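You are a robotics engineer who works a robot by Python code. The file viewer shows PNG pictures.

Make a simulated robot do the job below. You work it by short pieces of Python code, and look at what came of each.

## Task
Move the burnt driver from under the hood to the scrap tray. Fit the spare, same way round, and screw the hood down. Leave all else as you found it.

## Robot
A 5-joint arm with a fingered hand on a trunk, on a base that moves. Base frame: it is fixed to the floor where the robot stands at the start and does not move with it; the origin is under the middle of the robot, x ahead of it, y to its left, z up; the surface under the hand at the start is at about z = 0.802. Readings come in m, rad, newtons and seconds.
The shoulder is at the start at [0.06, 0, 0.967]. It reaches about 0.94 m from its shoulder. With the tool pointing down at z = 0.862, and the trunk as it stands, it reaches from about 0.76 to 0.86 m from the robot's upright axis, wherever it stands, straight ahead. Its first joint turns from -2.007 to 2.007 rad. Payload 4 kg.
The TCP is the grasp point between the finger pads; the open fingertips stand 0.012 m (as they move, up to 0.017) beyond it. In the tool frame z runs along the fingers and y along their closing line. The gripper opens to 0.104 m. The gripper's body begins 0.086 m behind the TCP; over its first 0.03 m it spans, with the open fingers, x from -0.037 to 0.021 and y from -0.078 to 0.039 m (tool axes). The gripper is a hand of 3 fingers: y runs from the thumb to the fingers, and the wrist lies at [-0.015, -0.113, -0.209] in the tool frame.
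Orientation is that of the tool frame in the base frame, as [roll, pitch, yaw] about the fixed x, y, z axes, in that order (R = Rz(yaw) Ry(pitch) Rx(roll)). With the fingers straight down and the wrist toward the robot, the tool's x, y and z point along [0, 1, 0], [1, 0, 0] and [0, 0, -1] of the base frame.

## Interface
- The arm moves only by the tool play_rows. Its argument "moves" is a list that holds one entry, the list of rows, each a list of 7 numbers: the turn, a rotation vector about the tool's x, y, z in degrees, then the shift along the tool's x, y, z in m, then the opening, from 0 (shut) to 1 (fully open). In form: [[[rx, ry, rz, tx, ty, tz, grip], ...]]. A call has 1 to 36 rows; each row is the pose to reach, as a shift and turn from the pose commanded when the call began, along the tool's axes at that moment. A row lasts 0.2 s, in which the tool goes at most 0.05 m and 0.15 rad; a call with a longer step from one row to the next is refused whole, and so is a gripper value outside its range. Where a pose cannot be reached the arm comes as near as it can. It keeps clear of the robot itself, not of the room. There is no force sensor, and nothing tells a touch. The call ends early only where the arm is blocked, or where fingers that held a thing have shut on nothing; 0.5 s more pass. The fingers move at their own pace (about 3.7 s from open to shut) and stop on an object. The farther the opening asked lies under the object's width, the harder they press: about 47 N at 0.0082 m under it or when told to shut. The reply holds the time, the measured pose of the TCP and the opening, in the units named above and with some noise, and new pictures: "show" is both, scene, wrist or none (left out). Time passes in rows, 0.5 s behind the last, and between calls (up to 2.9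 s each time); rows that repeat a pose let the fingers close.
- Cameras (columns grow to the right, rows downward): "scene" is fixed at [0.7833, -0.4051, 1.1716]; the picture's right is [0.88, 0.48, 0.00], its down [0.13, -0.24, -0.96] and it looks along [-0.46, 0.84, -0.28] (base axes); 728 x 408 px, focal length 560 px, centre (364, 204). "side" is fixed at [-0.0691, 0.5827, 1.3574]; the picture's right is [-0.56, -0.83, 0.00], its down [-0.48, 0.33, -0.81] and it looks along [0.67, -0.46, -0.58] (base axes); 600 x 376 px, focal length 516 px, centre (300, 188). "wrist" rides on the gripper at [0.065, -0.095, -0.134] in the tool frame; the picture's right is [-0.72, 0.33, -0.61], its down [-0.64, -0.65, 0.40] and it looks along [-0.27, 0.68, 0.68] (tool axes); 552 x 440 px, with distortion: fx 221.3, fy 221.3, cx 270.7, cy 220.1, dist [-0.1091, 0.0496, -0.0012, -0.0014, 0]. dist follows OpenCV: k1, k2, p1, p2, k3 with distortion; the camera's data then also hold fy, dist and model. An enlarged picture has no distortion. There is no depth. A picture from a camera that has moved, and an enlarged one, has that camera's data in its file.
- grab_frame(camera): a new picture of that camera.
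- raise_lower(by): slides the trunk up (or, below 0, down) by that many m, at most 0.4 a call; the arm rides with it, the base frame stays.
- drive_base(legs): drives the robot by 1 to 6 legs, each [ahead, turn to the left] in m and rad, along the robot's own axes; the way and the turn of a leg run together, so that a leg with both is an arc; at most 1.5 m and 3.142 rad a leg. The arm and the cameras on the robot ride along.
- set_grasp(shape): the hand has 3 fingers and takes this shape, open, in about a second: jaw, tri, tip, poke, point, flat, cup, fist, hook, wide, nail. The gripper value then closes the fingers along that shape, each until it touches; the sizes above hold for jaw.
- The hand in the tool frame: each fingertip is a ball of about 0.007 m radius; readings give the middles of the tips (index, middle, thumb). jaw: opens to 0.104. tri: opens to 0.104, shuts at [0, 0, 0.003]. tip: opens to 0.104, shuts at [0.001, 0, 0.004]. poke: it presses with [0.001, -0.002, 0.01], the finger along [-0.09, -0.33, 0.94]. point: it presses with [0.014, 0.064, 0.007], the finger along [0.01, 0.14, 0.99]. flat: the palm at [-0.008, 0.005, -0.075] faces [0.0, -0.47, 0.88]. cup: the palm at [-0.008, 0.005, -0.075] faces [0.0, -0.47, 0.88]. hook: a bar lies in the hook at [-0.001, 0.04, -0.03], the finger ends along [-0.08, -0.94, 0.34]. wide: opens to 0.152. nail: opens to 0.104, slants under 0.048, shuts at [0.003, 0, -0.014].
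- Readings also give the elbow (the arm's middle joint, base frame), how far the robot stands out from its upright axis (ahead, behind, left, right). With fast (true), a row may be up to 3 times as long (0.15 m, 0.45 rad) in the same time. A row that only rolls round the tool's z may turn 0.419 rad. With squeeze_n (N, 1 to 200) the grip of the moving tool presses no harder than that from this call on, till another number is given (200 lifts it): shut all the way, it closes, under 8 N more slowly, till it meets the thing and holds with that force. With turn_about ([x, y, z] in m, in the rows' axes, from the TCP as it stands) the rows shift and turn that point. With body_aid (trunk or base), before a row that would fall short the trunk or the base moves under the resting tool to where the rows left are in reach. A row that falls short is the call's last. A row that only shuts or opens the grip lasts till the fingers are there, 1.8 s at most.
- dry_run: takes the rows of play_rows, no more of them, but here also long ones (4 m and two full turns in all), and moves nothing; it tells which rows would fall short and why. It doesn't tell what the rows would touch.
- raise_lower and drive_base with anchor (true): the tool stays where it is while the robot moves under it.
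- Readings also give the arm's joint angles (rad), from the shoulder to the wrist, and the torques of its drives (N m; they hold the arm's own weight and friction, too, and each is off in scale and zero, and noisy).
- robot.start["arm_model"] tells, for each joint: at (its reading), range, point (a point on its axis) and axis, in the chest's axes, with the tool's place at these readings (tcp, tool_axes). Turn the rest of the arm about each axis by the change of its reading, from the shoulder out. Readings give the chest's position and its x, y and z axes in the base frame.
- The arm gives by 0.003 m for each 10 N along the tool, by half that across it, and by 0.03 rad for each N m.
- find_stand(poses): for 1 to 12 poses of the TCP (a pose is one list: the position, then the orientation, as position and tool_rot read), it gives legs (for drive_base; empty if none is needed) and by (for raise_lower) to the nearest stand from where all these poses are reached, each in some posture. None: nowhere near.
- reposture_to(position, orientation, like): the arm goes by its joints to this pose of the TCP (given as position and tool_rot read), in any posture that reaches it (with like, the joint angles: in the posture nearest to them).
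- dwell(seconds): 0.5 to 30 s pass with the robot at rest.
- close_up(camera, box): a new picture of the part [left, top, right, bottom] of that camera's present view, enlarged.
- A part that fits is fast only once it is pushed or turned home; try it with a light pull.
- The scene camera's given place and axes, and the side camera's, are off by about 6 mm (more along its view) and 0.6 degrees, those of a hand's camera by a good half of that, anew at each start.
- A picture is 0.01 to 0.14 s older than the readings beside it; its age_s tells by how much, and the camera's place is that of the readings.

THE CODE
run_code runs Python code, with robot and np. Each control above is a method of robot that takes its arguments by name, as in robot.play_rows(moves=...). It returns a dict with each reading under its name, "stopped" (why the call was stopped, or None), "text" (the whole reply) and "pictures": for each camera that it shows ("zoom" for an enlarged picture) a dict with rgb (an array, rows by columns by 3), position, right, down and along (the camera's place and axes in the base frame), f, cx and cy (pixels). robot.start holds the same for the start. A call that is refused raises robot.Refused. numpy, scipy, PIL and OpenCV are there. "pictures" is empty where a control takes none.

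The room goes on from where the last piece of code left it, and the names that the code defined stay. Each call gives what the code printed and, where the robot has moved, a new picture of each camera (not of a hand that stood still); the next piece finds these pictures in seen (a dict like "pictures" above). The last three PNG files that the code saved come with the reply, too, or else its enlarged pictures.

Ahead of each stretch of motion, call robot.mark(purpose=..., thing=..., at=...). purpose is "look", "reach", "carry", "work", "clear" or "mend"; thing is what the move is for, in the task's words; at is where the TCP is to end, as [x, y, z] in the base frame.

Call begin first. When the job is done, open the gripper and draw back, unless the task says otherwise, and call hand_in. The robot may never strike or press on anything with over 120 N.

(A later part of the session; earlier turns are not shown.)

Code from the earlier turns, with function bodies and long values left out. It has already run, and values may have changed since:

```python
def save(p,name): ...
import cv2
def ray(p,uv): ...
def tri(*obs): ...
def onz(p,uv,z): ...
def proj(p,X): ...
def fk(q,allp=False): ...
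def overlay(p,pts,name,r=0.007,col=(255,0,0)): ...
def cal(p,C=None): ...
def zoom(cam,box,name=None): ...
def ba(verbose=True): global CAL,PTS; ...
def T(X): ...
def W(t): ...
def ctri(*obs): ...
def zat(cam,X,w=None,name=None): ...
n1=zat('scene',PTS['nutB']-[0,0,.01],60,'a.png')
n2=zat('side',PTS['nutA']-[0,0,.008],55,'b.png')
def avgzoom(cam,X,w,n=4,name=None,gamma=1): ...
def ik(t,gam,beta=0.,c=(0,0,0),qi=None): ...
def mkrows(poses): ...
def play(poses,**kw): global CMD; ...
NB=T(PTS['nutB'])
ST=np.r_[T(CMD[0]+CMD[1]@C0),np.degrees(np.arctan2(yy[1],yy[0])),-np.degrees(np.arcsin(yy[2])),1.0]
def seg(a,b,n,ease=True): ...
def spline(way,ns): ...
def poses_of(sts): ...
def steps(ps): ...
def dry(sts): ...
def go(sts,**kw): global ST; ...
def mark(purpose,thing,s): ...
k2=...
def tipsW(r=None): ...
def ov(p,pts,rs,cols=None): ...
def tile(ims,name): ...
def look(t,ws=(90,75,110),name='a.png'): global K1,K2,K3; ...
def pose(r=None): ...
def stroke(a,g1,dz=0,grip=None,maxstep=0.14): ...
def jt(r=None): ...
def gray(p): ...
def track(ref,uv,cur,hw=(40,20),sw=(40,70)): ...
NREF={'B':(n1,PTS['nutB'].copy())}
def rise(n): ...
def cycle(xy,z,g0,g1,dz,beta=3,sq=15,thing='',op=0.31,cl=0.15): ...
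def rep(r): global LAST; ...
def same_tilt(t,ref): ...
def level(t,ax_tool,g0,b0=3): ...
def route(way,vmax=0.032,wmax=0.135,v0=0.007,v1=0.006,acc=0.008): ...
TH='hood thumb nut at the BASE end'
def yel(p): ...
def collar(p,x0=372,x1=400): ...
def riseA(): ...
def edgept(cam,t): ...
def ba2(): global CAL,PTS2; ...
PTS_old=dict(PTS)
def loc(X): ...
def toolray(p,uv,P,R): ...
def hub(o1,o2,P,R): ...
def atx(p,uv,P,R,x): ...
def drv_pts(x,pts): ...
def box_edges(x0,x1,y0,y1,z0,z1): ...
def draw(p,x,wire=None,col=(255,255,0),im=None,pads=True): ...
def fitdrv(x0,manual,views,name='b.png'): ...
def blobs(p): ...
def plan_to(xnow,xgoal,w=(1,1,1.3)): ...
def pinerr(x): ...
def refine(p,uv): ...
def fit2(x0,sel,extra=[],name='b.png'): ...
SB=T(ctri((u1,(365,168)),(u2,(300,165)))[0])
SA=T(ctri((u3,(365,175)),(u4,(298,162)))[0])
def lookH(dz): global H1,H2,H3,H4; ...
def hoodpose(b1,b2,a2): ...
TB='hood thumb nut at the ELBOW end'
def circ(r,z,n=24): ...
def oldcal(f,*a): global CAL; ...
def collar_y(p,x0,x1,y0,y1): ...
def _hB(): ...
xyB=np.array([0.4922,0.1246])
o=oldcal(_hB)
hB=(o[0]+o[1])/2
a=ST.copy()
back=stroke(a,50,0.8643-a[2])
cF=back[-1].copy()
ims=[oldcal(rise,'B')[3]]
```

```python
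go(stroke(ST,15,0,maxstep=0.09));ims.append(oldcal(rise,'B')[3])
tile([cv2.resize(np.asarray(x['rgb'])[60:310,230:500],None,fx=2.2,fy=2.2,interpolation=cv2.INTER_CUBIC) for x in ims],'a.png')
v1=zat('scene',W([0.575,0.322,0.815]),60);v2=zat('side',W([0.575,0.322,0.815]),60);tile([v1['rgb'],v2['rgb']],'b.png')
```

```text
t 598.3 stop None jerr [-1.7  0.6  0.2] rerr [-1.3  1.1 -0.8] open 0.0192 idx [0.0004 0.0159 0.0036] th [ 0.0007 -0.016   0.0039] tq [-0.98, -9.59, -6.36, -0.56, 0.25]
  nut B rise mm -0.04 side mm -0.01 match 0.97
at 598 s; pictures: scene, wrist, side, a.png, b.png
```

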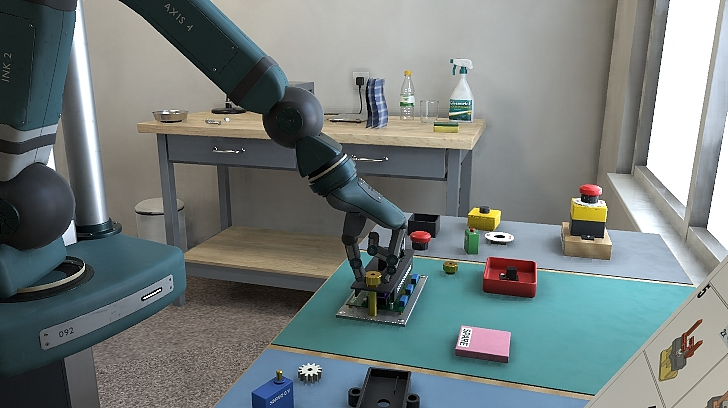

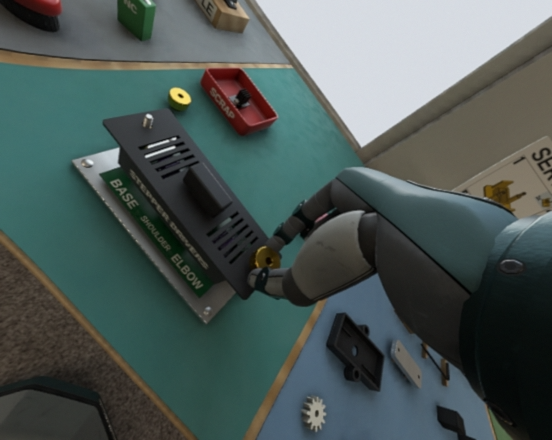

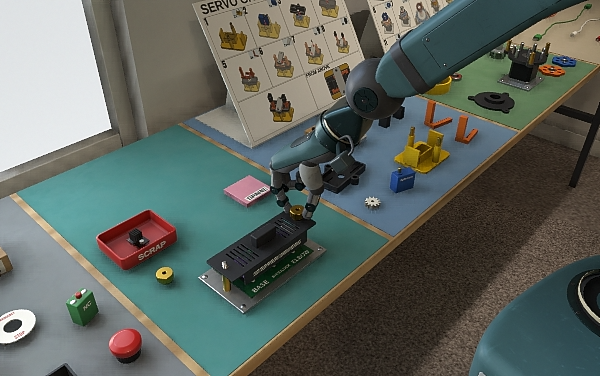

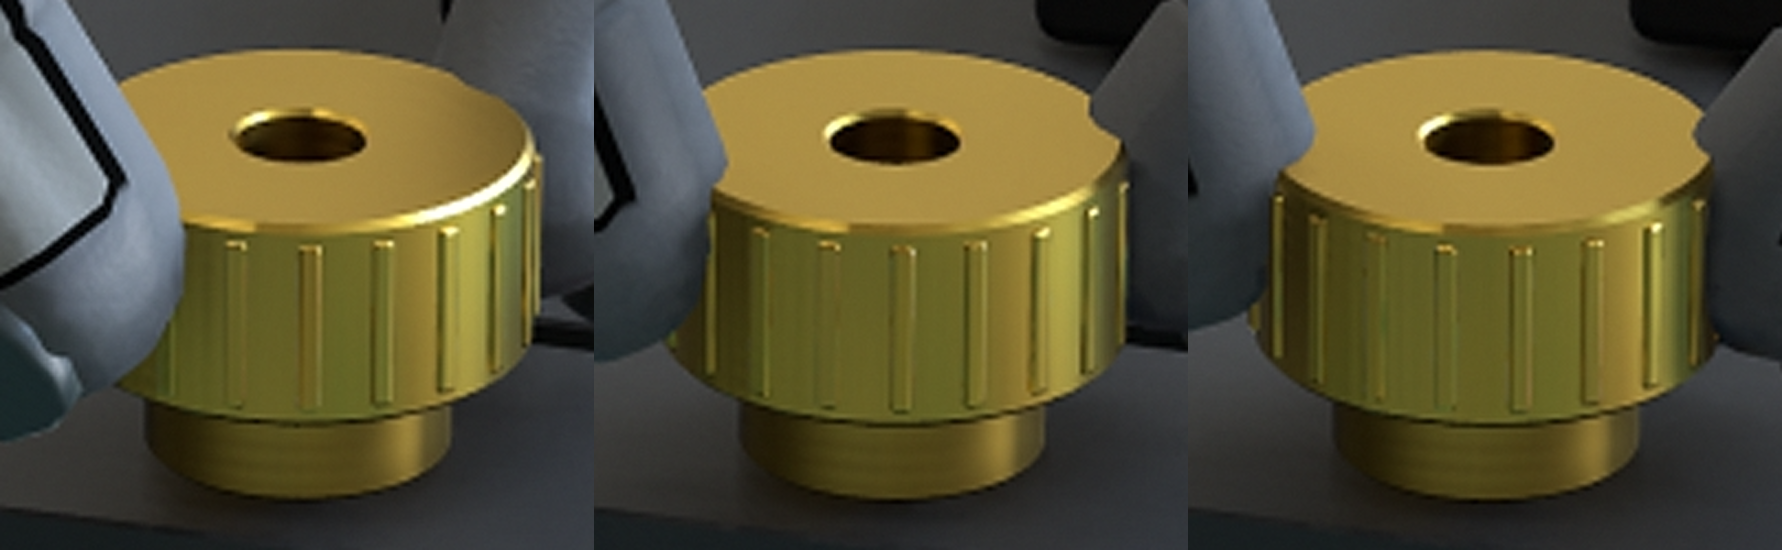

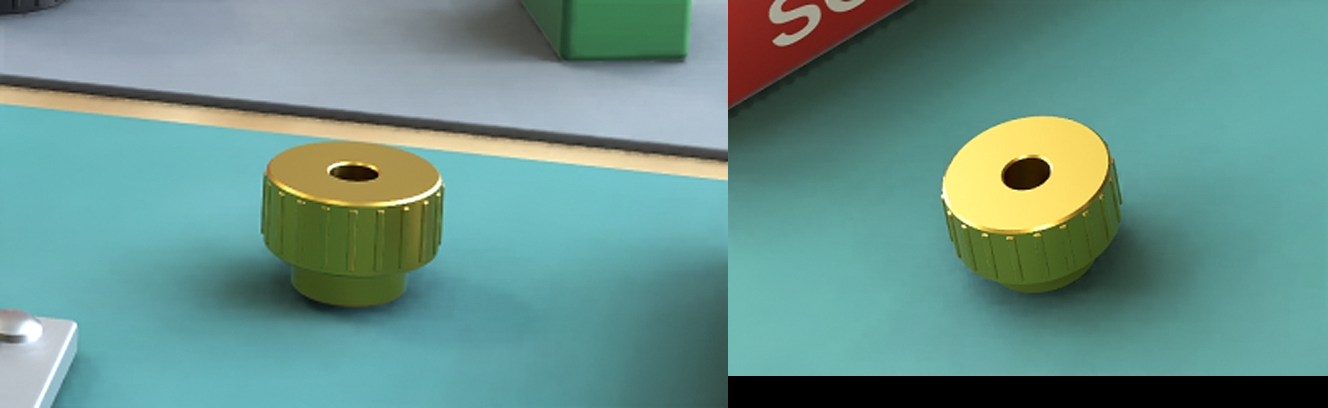

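```python
def ribphase(p,cx=366.3,R=108.5,y0=183,y1=232,a0=-27,a1=45):
    g=gray(p)[y0:y1].mean(0);e=np.abs(np.gradient(g));a=np.radians(np.linspace(a0,a1,300,endpoint=False))
    s=np.interp(cx+R*np.sin(a),np.arange(len(e)),e);s-=s.mean();return np.degrees(np.angle((s*np.exp(20j*a)).sum()))/20
ph=[ribphase(x) for x in[n1]+ims];print(ph)
for g in (5,-5):
    go(stroke(ST,g,0,maxstep=0.09),squeeze_n=15);ims.append(oldcal(rise,'B')[3]);ph.append(ribphase(ims[-1]));d=(ph[-2]-ph[-1]+3)%18-3;print('turned',d)
    if d<2.5: break
tile([cv2.resize(np.asarray(x['rgb'])[60:310,230:500],None,fx=2.2,fy=2.2,interpolation=cv2.INTER_CUBIC) for x in ims[-3:]],'a.png')
```

```text
[np.float64(0.944705780399462), np.float64(1.2381668829971788), np.float64(0.654377288875359), np.float64(6.246843850311762)]
t 599.5 stop None jerr [-1.8  0.8 -0.3] rerr [-1.4  1.6 -0.6] open 0.0199 idx [0.0004 0.0159 0.0036] th [ 0.0007 -0.016   0.0039] tq [0.32, -10.22, -8.16, -1.13, 0.19]
  nut B rise mm -0.07 side mm -0.02 match 0.97
turned 9.519850298000868
t 600.7 stop None jerr [-1.3  1.  -0.1] rerr [-1.   1.5 -1.3] open 0.0199 idx [0.0004 0.0159 0.0036] th [ 0.0007 -0.0168  0.0016] tq [1.41, -10.37, -7.23, -1.05, 0.23]
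  nut B rise mm -0.10 side mm 0.01 match 0.98
turned 8.666552685974715
at 601 s; pictures: scene, wrist, side, a.png
```

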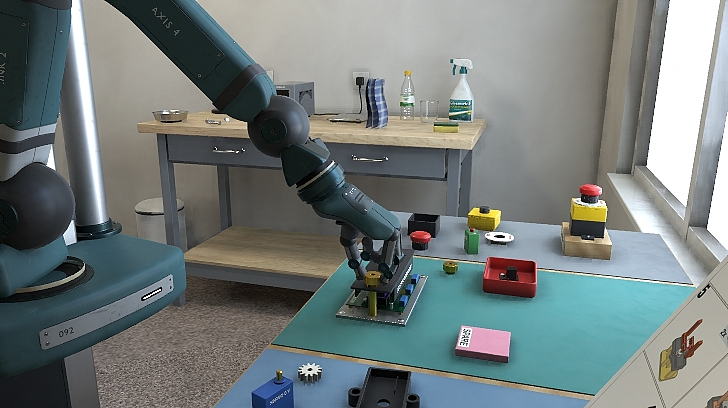

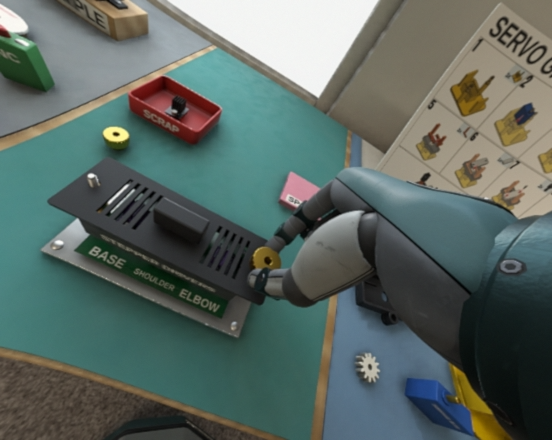

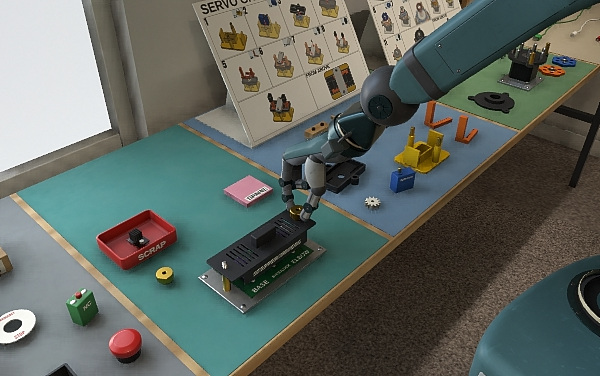

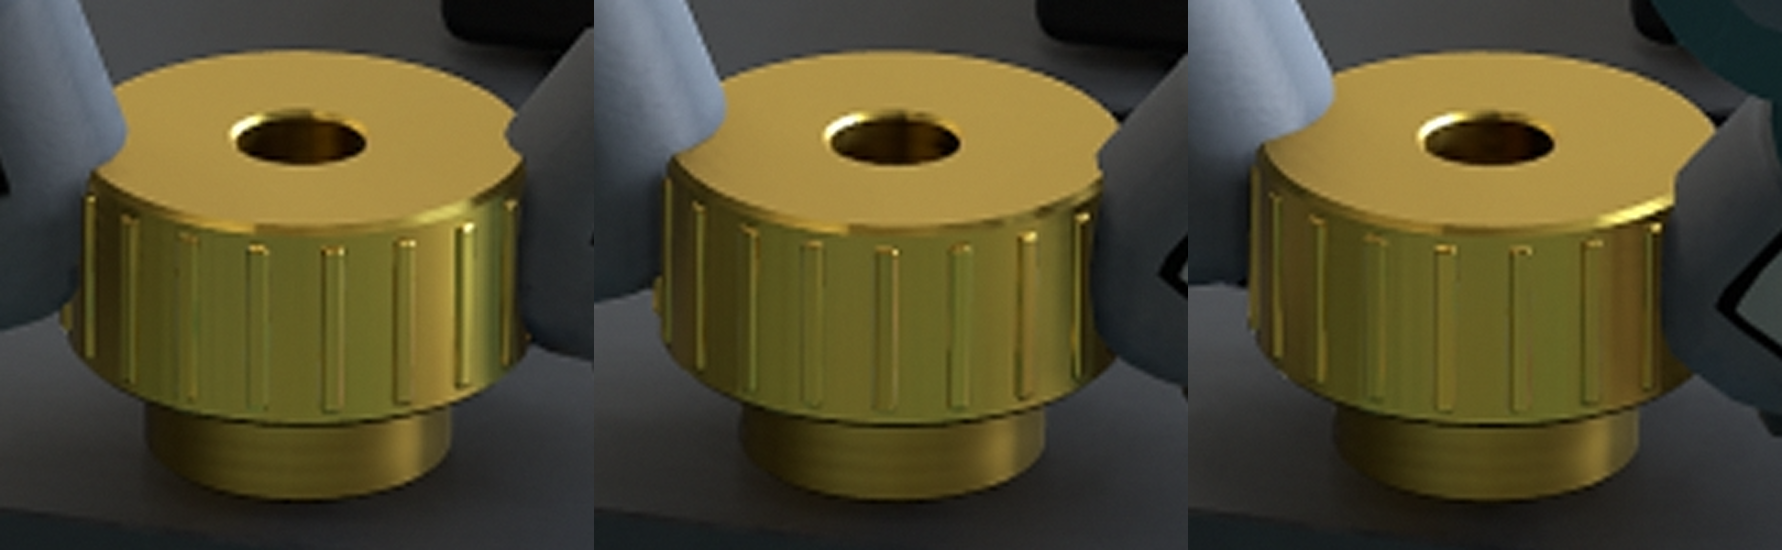

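```python
sd=[zat('side',W([*SB[:2],0.866]),45)]
for g in (-14,-23):
    go(stroke(ST,g,0,maxstep=0.09),squeeze_n=11);o=oldcal(_hB);ims.append(o[2]);sd.append(zat('side',W([*SB[:2],0.866]),45))
tile([cv2.resize(np.asarray(x['rgb'])[60:310,230:500],None,fx=2.2,fy=2.2,interpolation=cv2.INTER_CUBIC) for x in ims[-3:]],'a.png')
tile([cv2.resize(np.asarray(x['rgb'])[90:340,165:435],None,fx=2.2,fy=2.2,interpolation=cv2.INTER_CUBIC) for x in sd],'b.png')
```

```text
t 602.0 stop None jerr [-1.6  1.8  0.1] rerr [-1.   2.3 -0.9] open 0.0208 idx [0.0016 0.0156 0.0038] th [-0.0003 -0.0166  0.0026] tq [0.52, -9.91, -6.96, -0.94, 0.33]
  nut B height scene -0.11 side -0.16 (dx 0.3 px, match 0.86)
t 603.1 stop None jerr [-1.5  1.6  0.2] rerr [-0.8  2.4 -0.6] open 0.0203 idx [0.0016 0.0156 0.0038] th [-0.0003 -0.0166  0.0026] tq [0.19, -9.11, -7.22, -1.15, 0.34]
  nut B height scene -0.12 side -0.17 (dx 0.3 px, match 0.88)
at 603 s; pictures: scene, wrist, side, a.png, b.png
```

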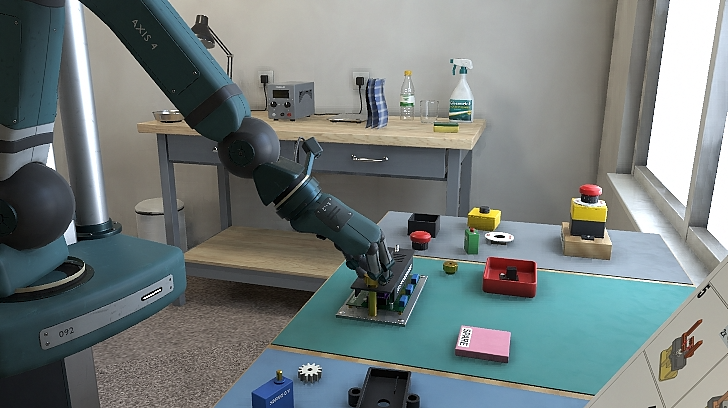

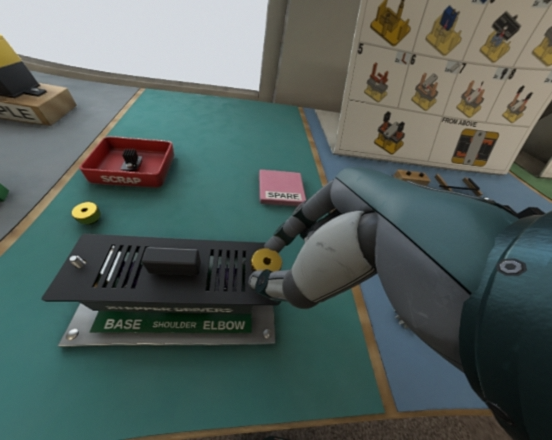

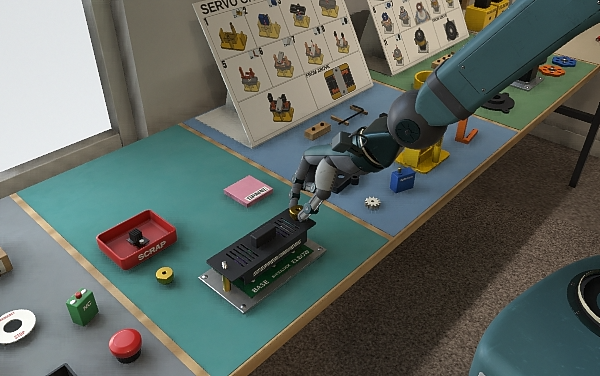

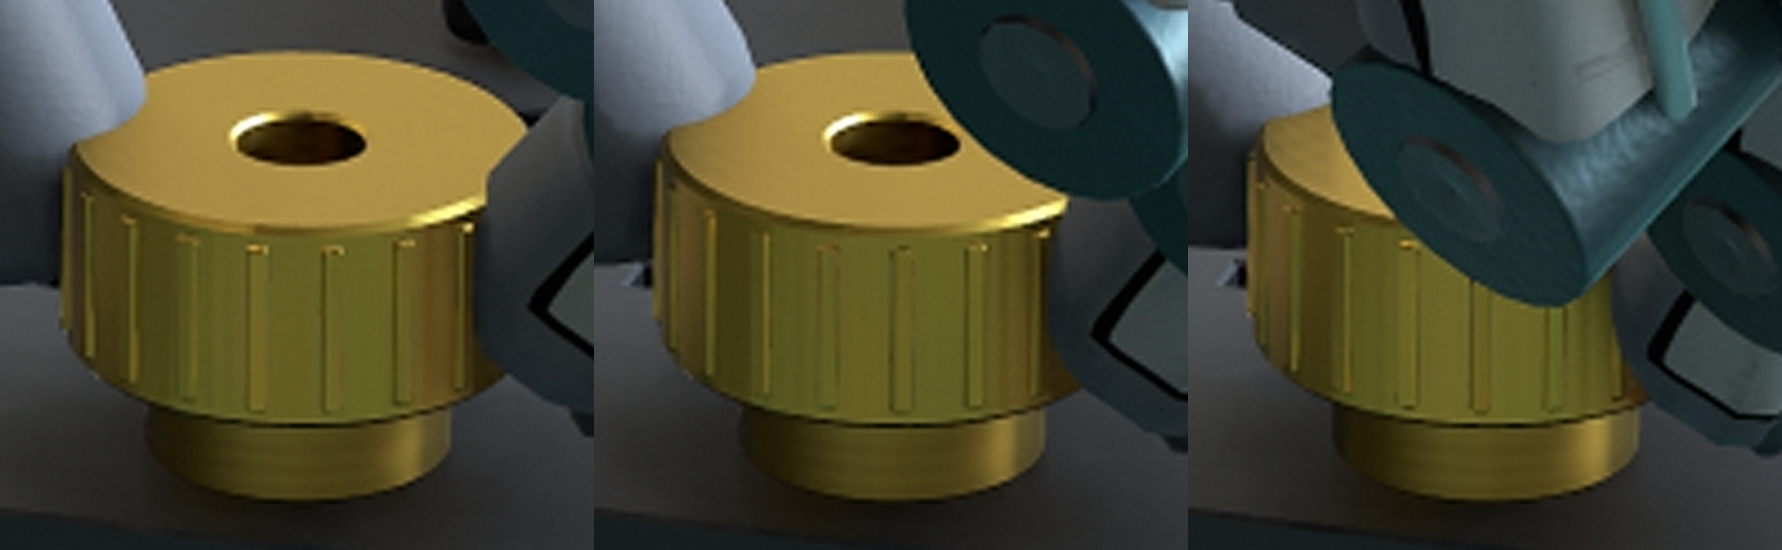

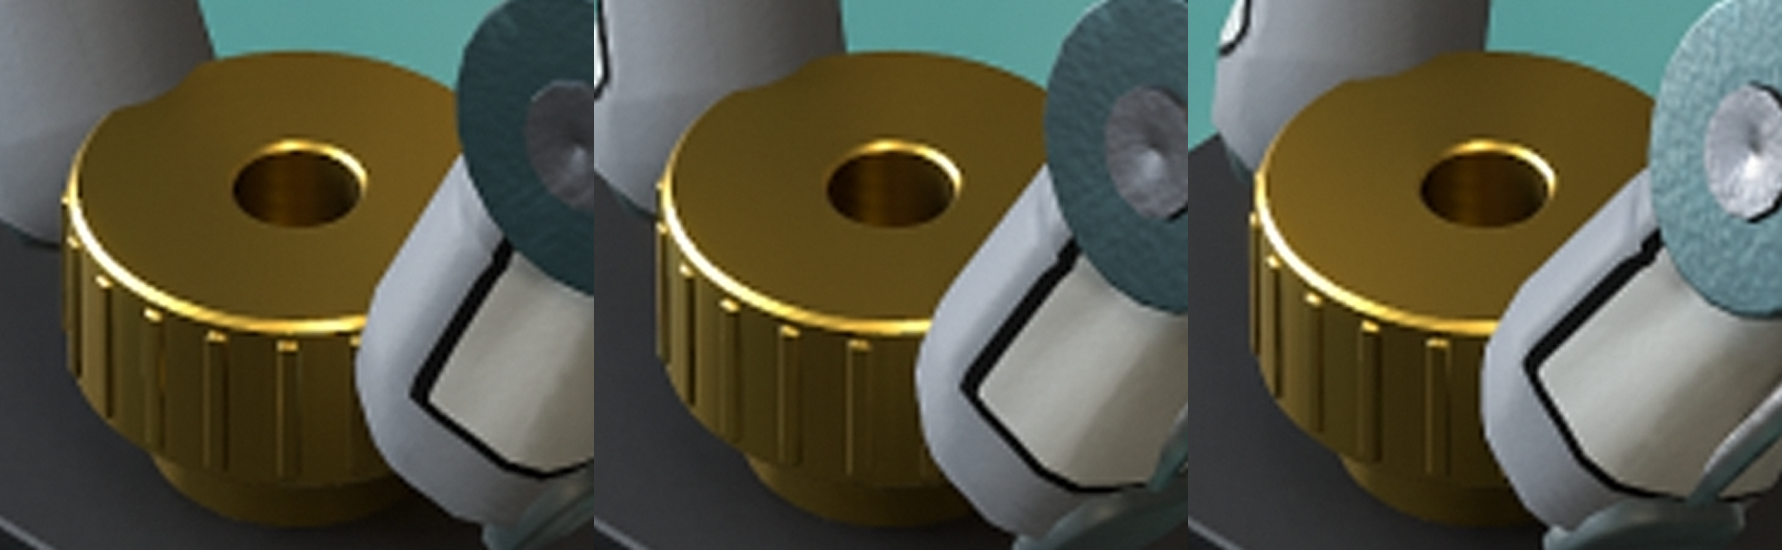

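```python
tA=T(ctri((v1,(353,171)),(v2,(298,172.5)))[0]);print(tA)
op=ST.copy();op[5]=0.33
mark('clear',TB,op);go([op])
atA=np.r_[SA[:2]+[0.0008,-0.0007],0.868,47,3.5,0.15]
gN=same_tilt([tA[0]+0.0003,tA[1]-0.0008,0.8148],atA);gN[5]=0.33;print(gN)
mark('reach',TH,gN)
pth=route([op,op+[0,0,.02,3,0,0],np.r_[0.52,0.17,0.90,5,3.5,.33],np.r_[0.572,0.305,0.88,gN[3]-4,3.5,.33],gN+[0,0,.028,0,0,0],gN],v0=.003,v1=.002)
go(pth);look(ST[:3]);o=oldcal(rise,'B');save(o[3],'b.png')
```

```text
[0.5734 0.3225 0.8196]
t 604.4 stop None jerr [-1.   1.2  0.6] rerr [ 0.6 -0.3  0.2] open 0.0359 idx [-0.0007  0.0243  0.004 ] th [-0.0002 -0.0261  0.0032] tq [-0.39, -8.22, -5.85, -0.64, 0.11]
[ 0.5737  0.3217  0.8148 46.7063  3.5     0.33  ]
t 608.1 stop None jerr [-0.7  0.3  0.7] rerr [-1.3  0.2  0.3] open 0.036 idx [-0.0007  0.0243  0.004 ] th [-0.0002 -0.0261  0.0032] tq [-0.81, -16.18, -6.39, -0.55, 0.17]
  nut B rise mm -0.06 side mm -0.02 match 0.98
at 608 s; pictures: scene, wrist, side, a.png, b.png
```

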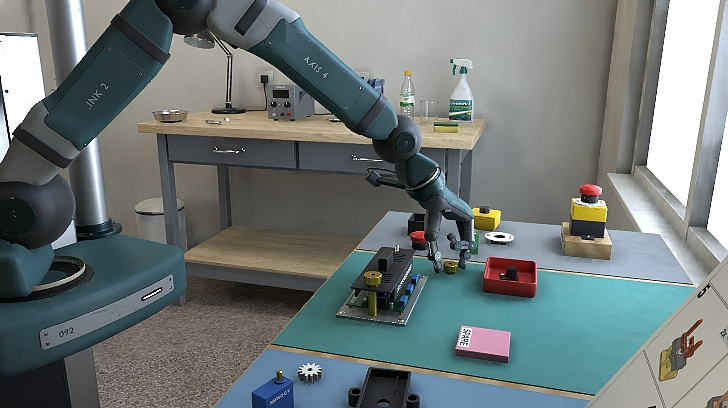

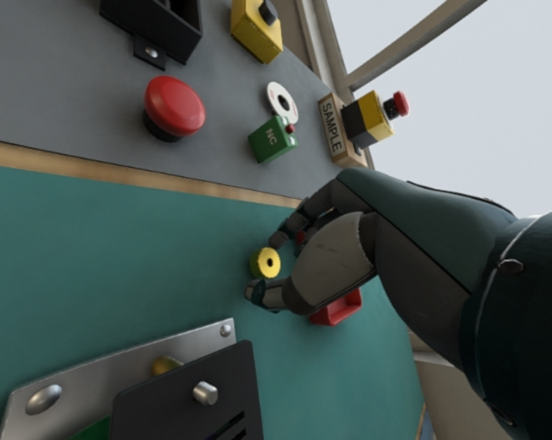

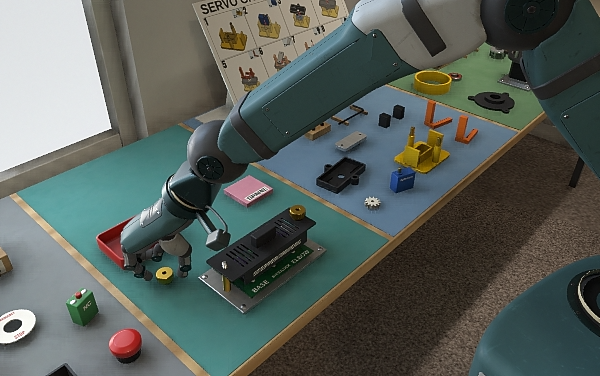

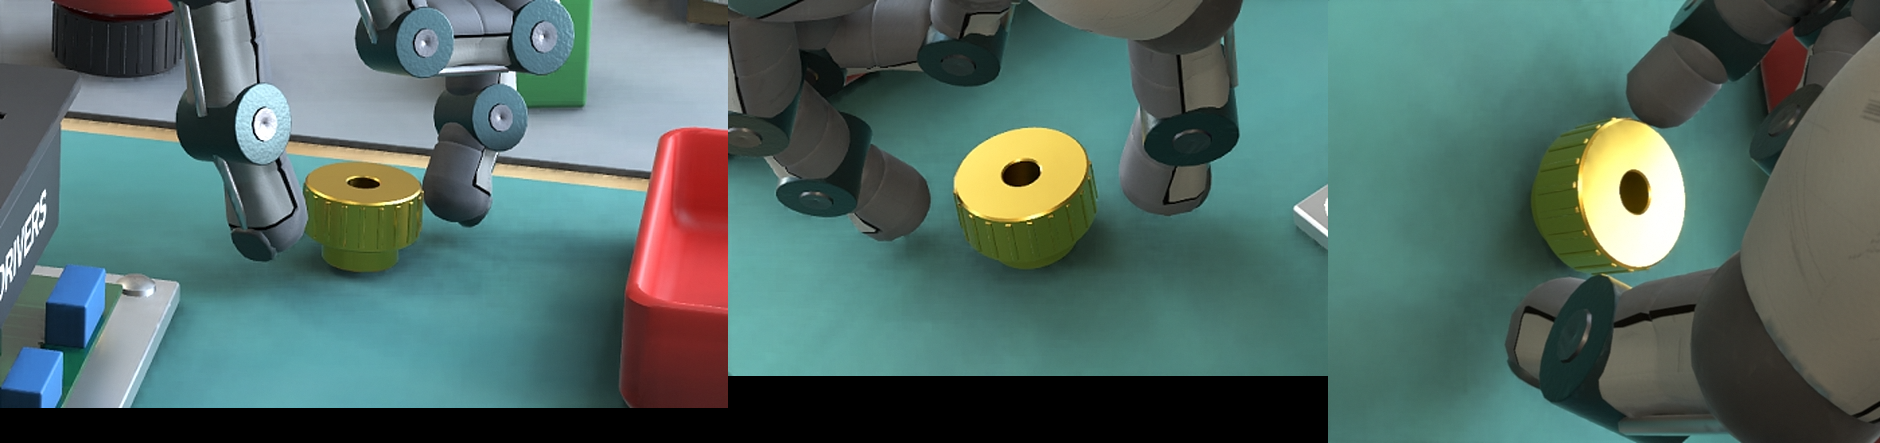

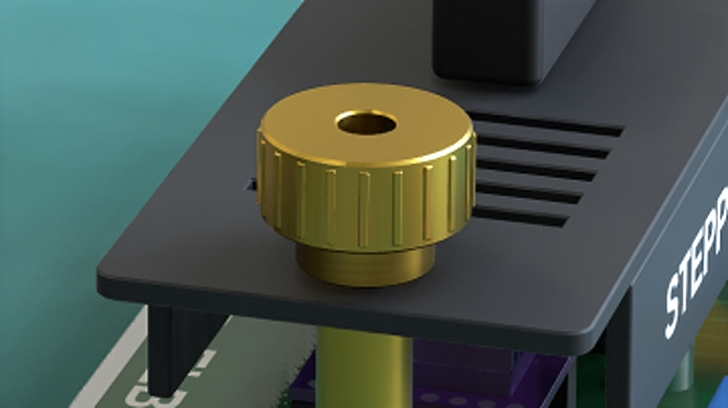

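```python
cN=np.r_[gN[:5],0.15]
go([cN],squeeze_n=8)
preN=same_tilt([SA[0]+gN[0]-tA[0]+0.0004,SA[1]+gN[1]-tA[1]-0.0002,SA[2]+0.0126+0.004],cN)
mark('carry',TH,preN-[0,0,.009,0,0,0])
way=[cN,cN+[0,0,.035,0,0,0],same_tilt([0.558,0.313,0.878],cN),same_tilt([0.50,0.278,0.887],cN),preN]
go([same_tilt(s[:3],cN) for s in route(way,v0=.003,v1=.002,acc=.006)]);look([*SA[:2],0.870],(60,55,100))
```

```text
t 609.6 stop None jerr [-1.4  1.3  0.7] rerr [-1.5  0.4  0.4] open 0.0208 idx [-0.0001  0.0159  0.0039] th [ 0.0001 -0.0183  0.0025] tq [-0.57, -16.12, -6.36, -0.43, 0.14]
t 612.1 stop None jerr [-0.9  0.4  0.1] rerr [-0.8 -0.2 -1. ] open 0.0205 idx [-0.0001  0.0159  0.0039] th [ 0.0001 -0.0183  0.0025] tq [-0.51, -11.71, -6.72, -0.56, 0.14]
at 612 s; pictures: scene, wrist, side, a.png
```

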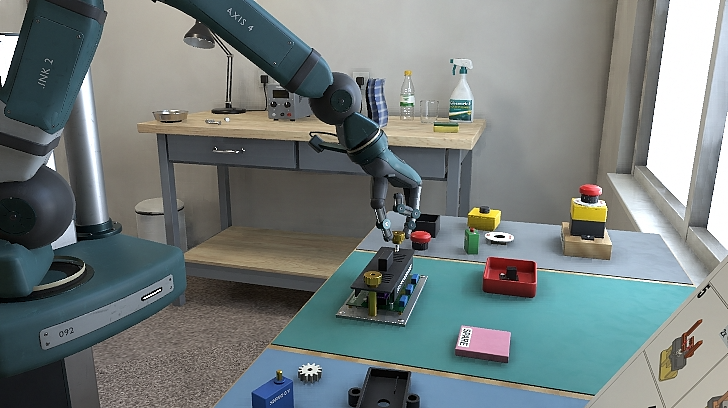

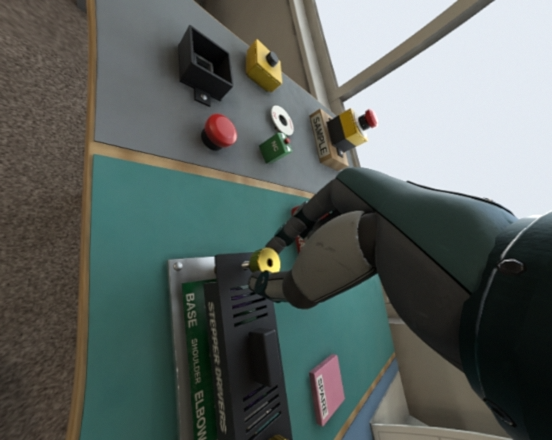

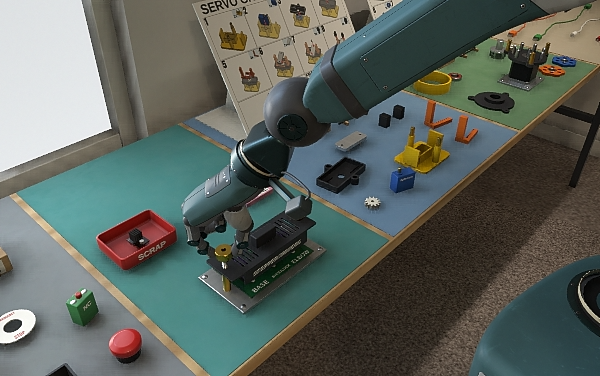

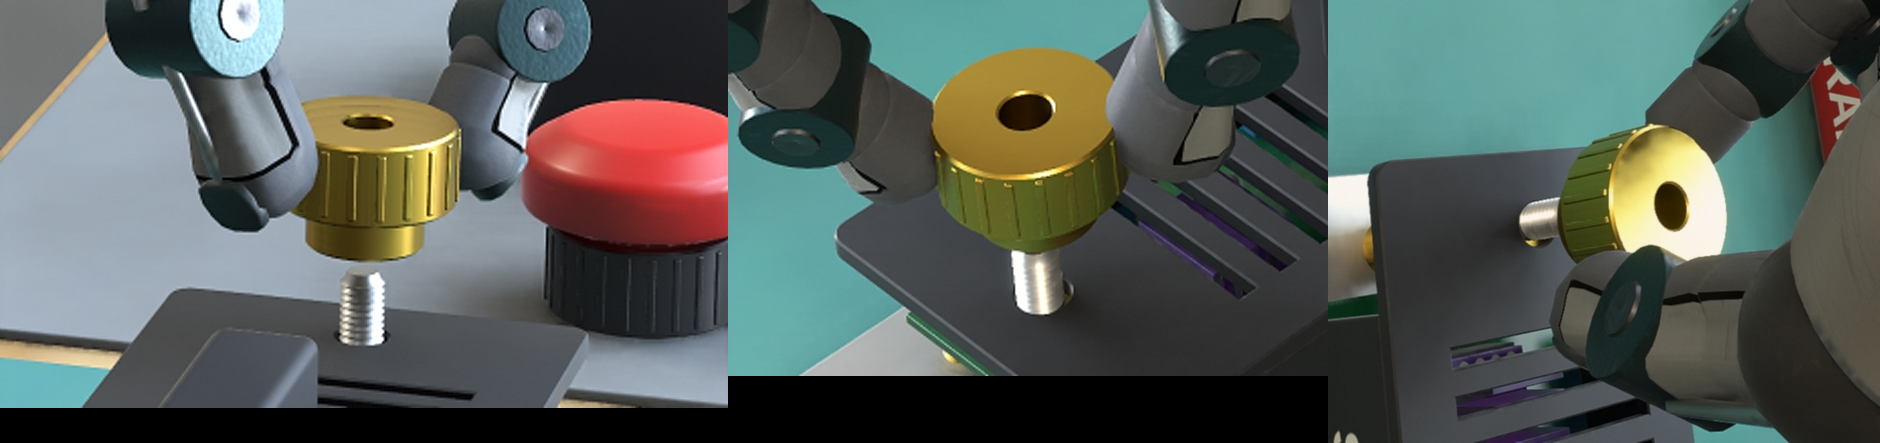

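```python
tp_=T(ctri((K1,(368,121.5)),(K2,(298,110)))[0]);print(tp_,tp_[:2]-SA[:2])
s0=ST.copy();s0[:2]+=SA[:2]-tp_[:2];dz=tp_[2]-0.8727+0.0008;print(s0-ST,dz)
assert np.abs(s0-ST).max()<0.0015
go([s0-[0,0,z,0,0,0] for z in(.001,.0025,.004,.006,dz-.0015,dz)])
def _hA():
    ref,X=NREF['A'];cur=zat('scene',X-[0,0,.01],60);c=cal(ref);k=(proj(c,X+[0,0,.001])-proj(c,X))[1]
    try: h1_=(collar_y(cur,345,375,170,290)-collar_y(ref,345,375,170,290))/k
    except Exception: h1_=np.nan
    cs=zat('side',X-[0,0,.008],55);c=cal(n2);uv=proj(c,X);d,s=track(n2,uv-[8,6],cs,hw=(26,20),sw=(15,40));k=(proj(c,X+[0,0,.001])-uv)[1]
    print('  nut A height scene %.2f side %.2f (dx %.1f px, match %.2f)'%(h1_,d[1]/k,d[0],s));return h1_,d[1]/k,cur,cs
o=oldcal(_hA)
if o[0]<4.5:
    a=ST-[0,0,0.0007,0,0,0];sw=stroke(a,-11,-0.0004,maxstep=0.12);mark('work',TH,sw[-1])
    go([a]+sw,squeeze_n=5);o=oldcal(_hA)
look([*SA[:2],0.866],(60,55,100))
```

```text
[0.4921 0.2719 0.882 ] [ 0.0005 -0.0013]
[-0.0005  0.0013  0.      0.      0.      0.    ] 0.010144207962960316
t 613.7 stop None jerr [-1.4  1.  -0. ] rerr [-0.8  0.5 -0.6] open 0.0207 idx [-0.0006  0.0155  0.0026] th [ 0.0001 -0.0183  0.0025] tq [-0.73, -11.4, -5.95, -0.48, 0.11]
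  nut A height scene 3.93 side 4.01 (dx -2.1 px, match 0.97)
t 616.6 stop None jerr [-1.3  0.7  1. ] rerr [-0.9  1.  -0.7] open 0.02 idx [0.0003 0.0177 0.0039] th [ 0.0001 -0.0172  0.0037] tq [-1.14, -9.76, -5.37, -0.46, 0.07]
  nut A height scene 3.89 side 3.90 (dx -2.4 px, match 0.98)
at 617 s; pictures: scene, wrist, side, a.png
```

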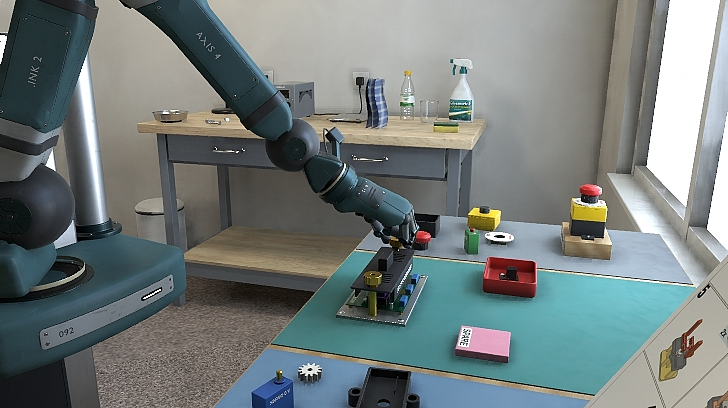

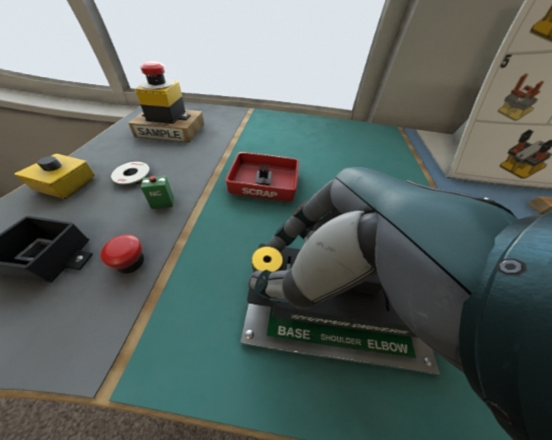

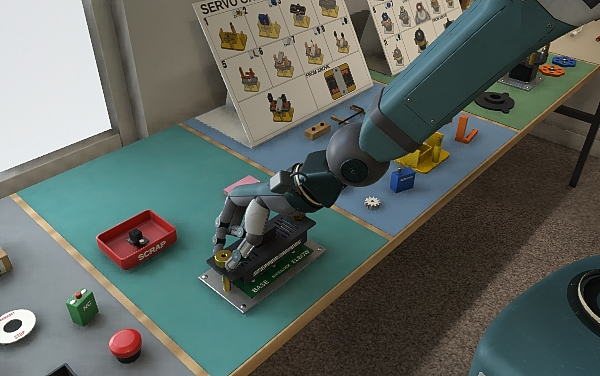

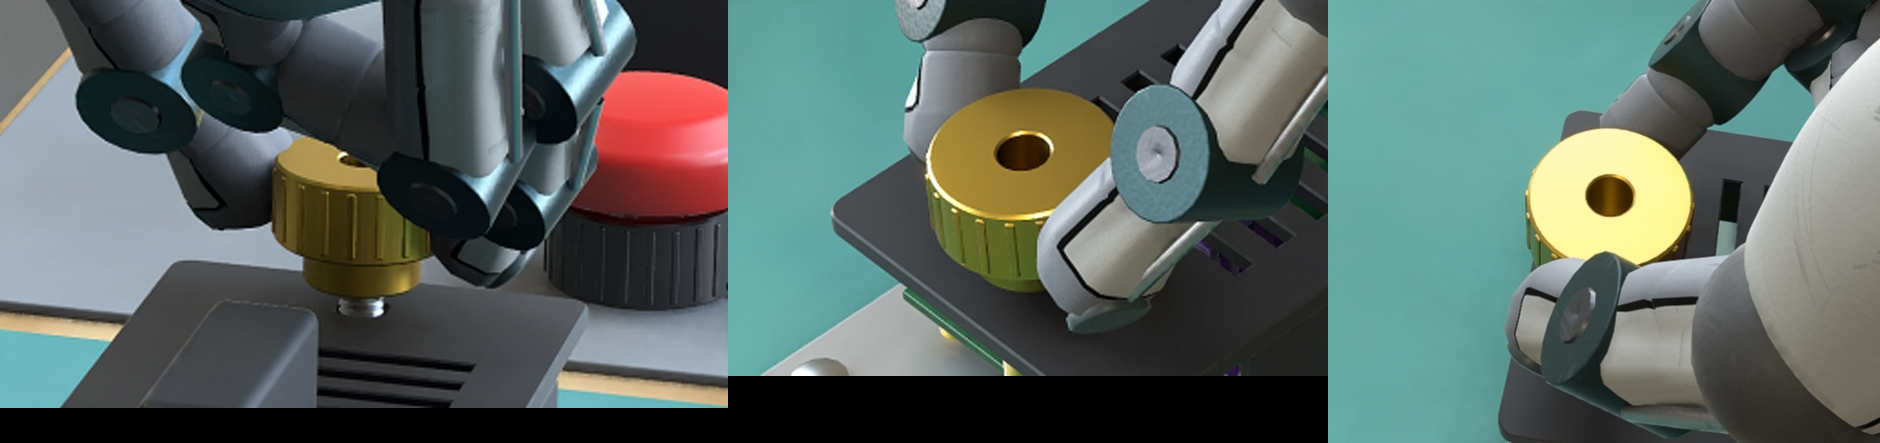

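```python
hA=(o[0]+o[1])/2;xyA=np.array([0.4922,0.2726])
for i in range(9):
    r=cycle(xyA,0.8643+hA/1000,76,-12,-0.0004,beta=3.5,sq=8,thing=TH)
    o=oldcal(_hA);h=(o[0]+o[1])/2;d=hA-h;hA=h
    if r['stopped'] or not abs(d-0.22)<0.13: break
look([*SA[:2],0.866],(60,55,100))
```

```text
t 625.5 stop None jerr [-1.2  1.2 -0.1] rerr [ 0.1  1.1 -0.7] open 0.0202 idx [-0.0005  0.0157  0.0038] th [ 0.0003 -0.0182  0.0023] tq [-0.01, -10.44, -5.99, -0.84, 0.17]
  nut A height scene 3.63 side 3.68 (dx -2.2 px, match 0.98)
t 634.6 stop None jerr [-1.1  1.3  0.5] rerr [ 0.2  1.2 -0.4] open 0.0197 idx [0.001  0.0154 0.003 ] th [ 0.0007 -0.0185  0.0029] tq [0.06, -11.47, -6.95, -1.23, 0.3]
  nut A height scene 3.37 side 3.48 (dx -2.2 px, match 0.98)
t 643.4 stop None jerr [-1.   1.2  0.6] rerr [-0.1  1.1 -0.3] open 0.0181 idx [-0.0002  0.0156  0.0038] th [ 0.0002 -0.0184  0.003 ] tq [0.11, -11.09, -6.94, -1.15, 0.27]
  nut A height scene 3.24 side 3.25 (dx -2.1 px, match 0.98)
t 652.5 stop None jerr [-1.2  1.1  0.6] rerr [-0.   0.9 -0.5] open 0.022 idx [-0.0002  0.0156  0.0038] th [ 0.0005 -0.0187  0.0022] tq [-0.36, -10.16, -6.38, -0.66, 0.11]
  nut A height scene 3.01 side 3.02 (dx -1.9 px, match 0.98)
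t 661.4 stop None jerr [-1.   1.2  1. ] rerr [ 0.1  1.2 -0.2] open 0.0213 idx [0.0003 0.0167 0.0041] th [ 0.0002 -0.0183  0.0029] tq [0.85, -10.24, -6.49, -0.84, 0.14]
  nut A height scene 2.80 side 2.83 (dx -1.7 px, match 0.98)
t 670.2 stop None jerr [-1.4  1.   0.8] rerr [-2.3  1.1 -0.4] open 0.0219 idx [0.001  0.0159 0.0035] th [ 0.0009 -0.0167  0.0034] tq [-0.29, -11.71, -7.05, -1.13, 0.31]
  nut A height scene 2.57 side 2.65 (dx -1.6 px, match 0.97)
t 678.9 stop None jerr [-1.5  1.   0.6] rerr [-2.3  1.1 -0.3] open 0.0194 idx [0.0008 0.0154 0.0039] th [-0.0001 -0.0186  0.0037] tq [-0.44, -11.12, -6.24, -0.8, 0.12]
  nut A height scene 2.32 side 2.41 (dx -1.6 px, match 0.98)
t 687.7 stop None jerr [-1.3  1.1  1. ] rerr [-2.3  1.1 -0.2] open 0.0202 idx [-0.0001  0.0162  0.004 ] th [-0.0004 -0.0166  0.0036] tq [0.3, -11.37, -7.44, -1.36, 0.33]
  nut A height scene 2.22 side 2.23 (dx -1.4 px, match 0.99)
t 696.7 stop None jerr [-1.1  0.6 -0.7] rerr [-0.9  0.9 -1.6] open 0.0192 idx [0.     0.0147 0.0041] th [-0.0003 -0.0194  0.0024] tq [-1.21, -10.72, -4.71, -0.52, 0.03]
  nut A height scene 1.98 side 2.00 (dx -1.2 px, match 0.98)
at 697 s; pictures: scene, wrist, side, a.png
```

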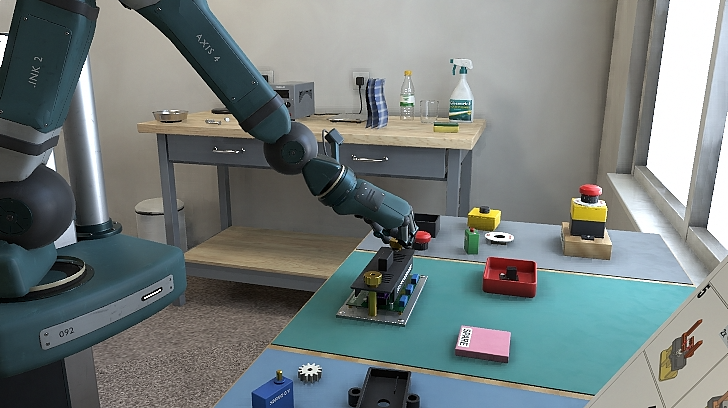

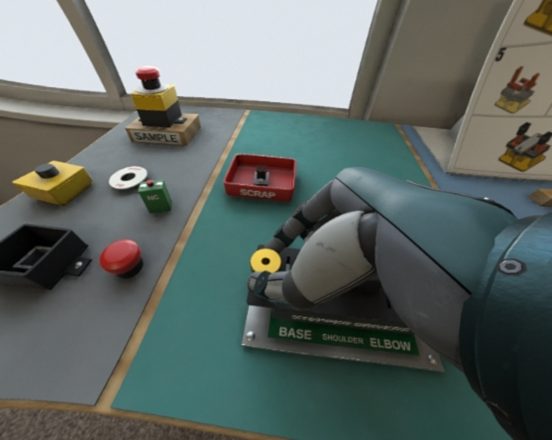

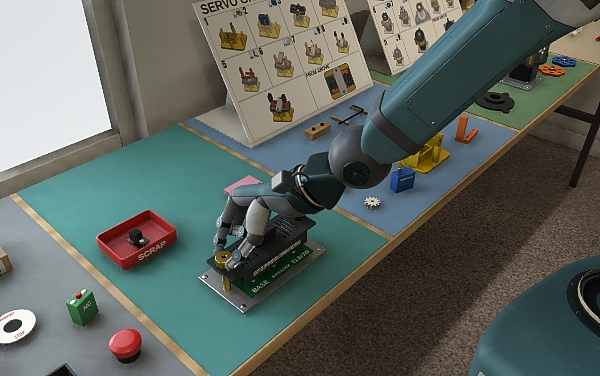

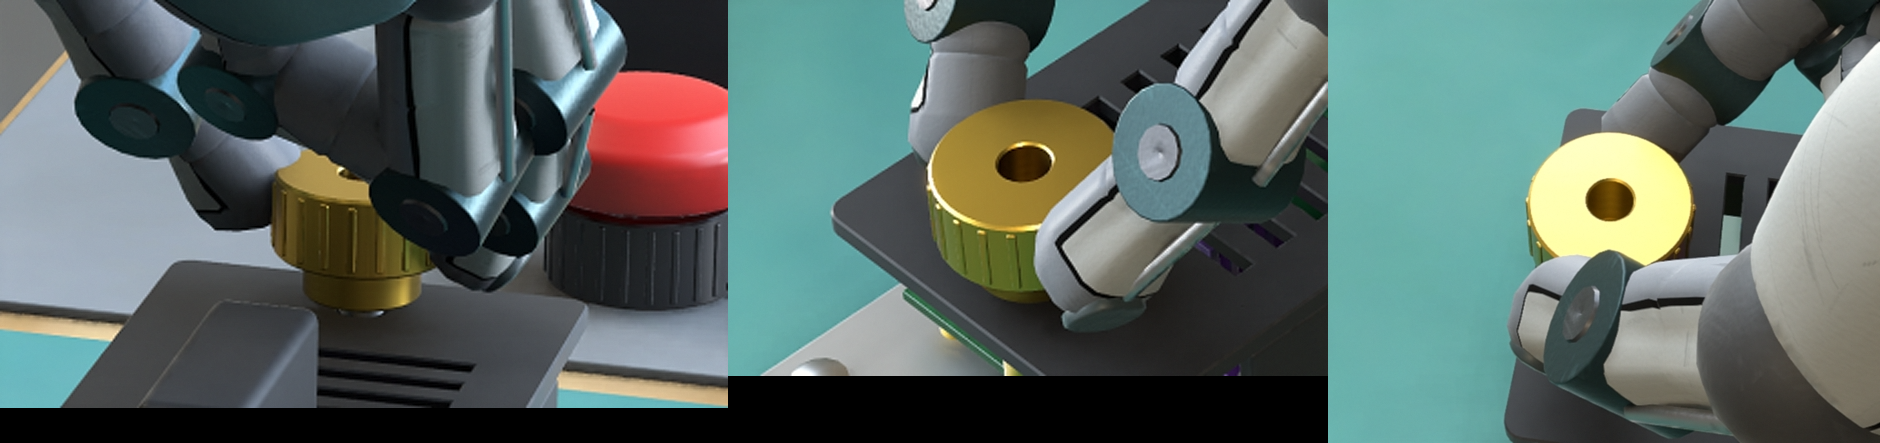

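```python
for i in range(11):
    if hA<0.12: break
    r=cycle(xyA,0.8641+hA/1000,76,-12,-0.0004,beta=3.5,sq=8,thing=TH)
    o=oldcal(_hA);h=(o[0]+o[1])/2;d=hA-h;hA=h
    if r['stopped'] or not abs(d-0.22)<0.13: break
look([*SA[:2],0.866],(60,55,100))
```

```text
t 705.9 stop None jerr [-0.8  1.4  0.5] rerr [-1.3  1.4 -1.1] open 0.02 idx [0.0005 0.0153 0.0041] th [ 0.0007 -0.0185  0.0035] tq [-0.53, -11.0, -5.96, -0.95, 0.18]
  nut A height scene 1.81 side 1.81 (dx -1.1 px, match 0.98)
t 715.0 stop None jerr [-1.4  1.  -0. ] rerr [-1.3  1.1 -0.7] open 0.0196 idx [0.0005 0.0158 0.004 ] th [-0.0001 -0.0189  0.003 ] tq [-0.21, -10.31, -5.97, -0.64, 0.09]
  nut A height scene 1.58 side 1.57 (dx -1.0 px, match 0.99)
t 724.0 stop None jerr [-0.8  1.4  0.9] rerr [-1.3  1.3  0.2] open 0.0198 idx [-0.0002  0.0154  0.0038] th [-0.0002 -0.0179  0.0019] tq [0.2, -11.01, -6.28, -0.84, 0.2]
  nut A height scene 1.41 side 1.39 (dx -0.8 px, match 0.99)
t 732.8 stop None jerr [-1.4  1.   0.4] rerr [-1.3  1.1  0.1] open 0.0198 idx [-0.0005  0.016   0.0039] th [ 0.     -0.0174  0.0032] tq [-0.12, -11.25, -6.24, -0.99, 0.24]
  nut A height scene 1.18 side 1.16 (dx -0.6 px, match 0.99)
t 741.9 stop None jerr [-0.8  1.4  1.4] rerr [-0.9  1.3  0.3] open 0.0195 idx [-0.0005  0.016   0.0039] th [-0.0007 -0.0191  0.0029] tq [-0.51, -10.73, -5.67, -0.66, 0.06]
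  nut A height scene 1.03 side 0.98 (dx -0.5 px, match 0.98)
t 750.9 stop None jerr [-1.3  1.1  0.2] rerr [-1.3  1.  -0.4] open 0.0194 idx [0.0008 0.0157 0.004 ] th [ 0.0008 -0.018   0.0017] tq [-0.18, -10.97, -6.26, -0.87, 0.21]
  nut A height scene 0.81 side 0.75 (dx -0.5 px, match 0.98)
t 759.7 stop None jerr [-1.3  1.1  0.3] rerr [-1.3  1.1 -0.2] open 0.0218 idx [0.0001 0.0161 0.0037] th [-0.0001 -0.0179  0.0027] tq [-0.78, -10.42, -5.2, -0.59, 0.07]
  nut A height scene 0.61 side 0.57 (dx -0.4 px, match 0.99)
t 768.8 stop None jerr [-1.6  0.9  0.2] rerr [-1.8  0.8 -0.2] open 0.0192 idx [0.0012 0.0158 0.0044] th [ 0.0001 -0.0173  0.0029] tq [1.6, -11.11, -6.15, -0.91, 0.12]
  nut A height scene 0.36 side 0.33 (dx -0.2 px, match 0.99)
t 777.6 stop None jerr [-1.8  0.8  0.2] rerr [-1.2  1.7 -0.1] open 0.0212 idx [0.0004 0.0161 0.0039] th [-0.0002 -0.0177  0.0036] tq [0.92, -11.15, -6.0, -0.81, 0.16]
  nut A height scene 0.11 side 0.09 (dx 0.1 px, match 0.98)
at 778 s; pictures: scene, wrist, side, a.png
```

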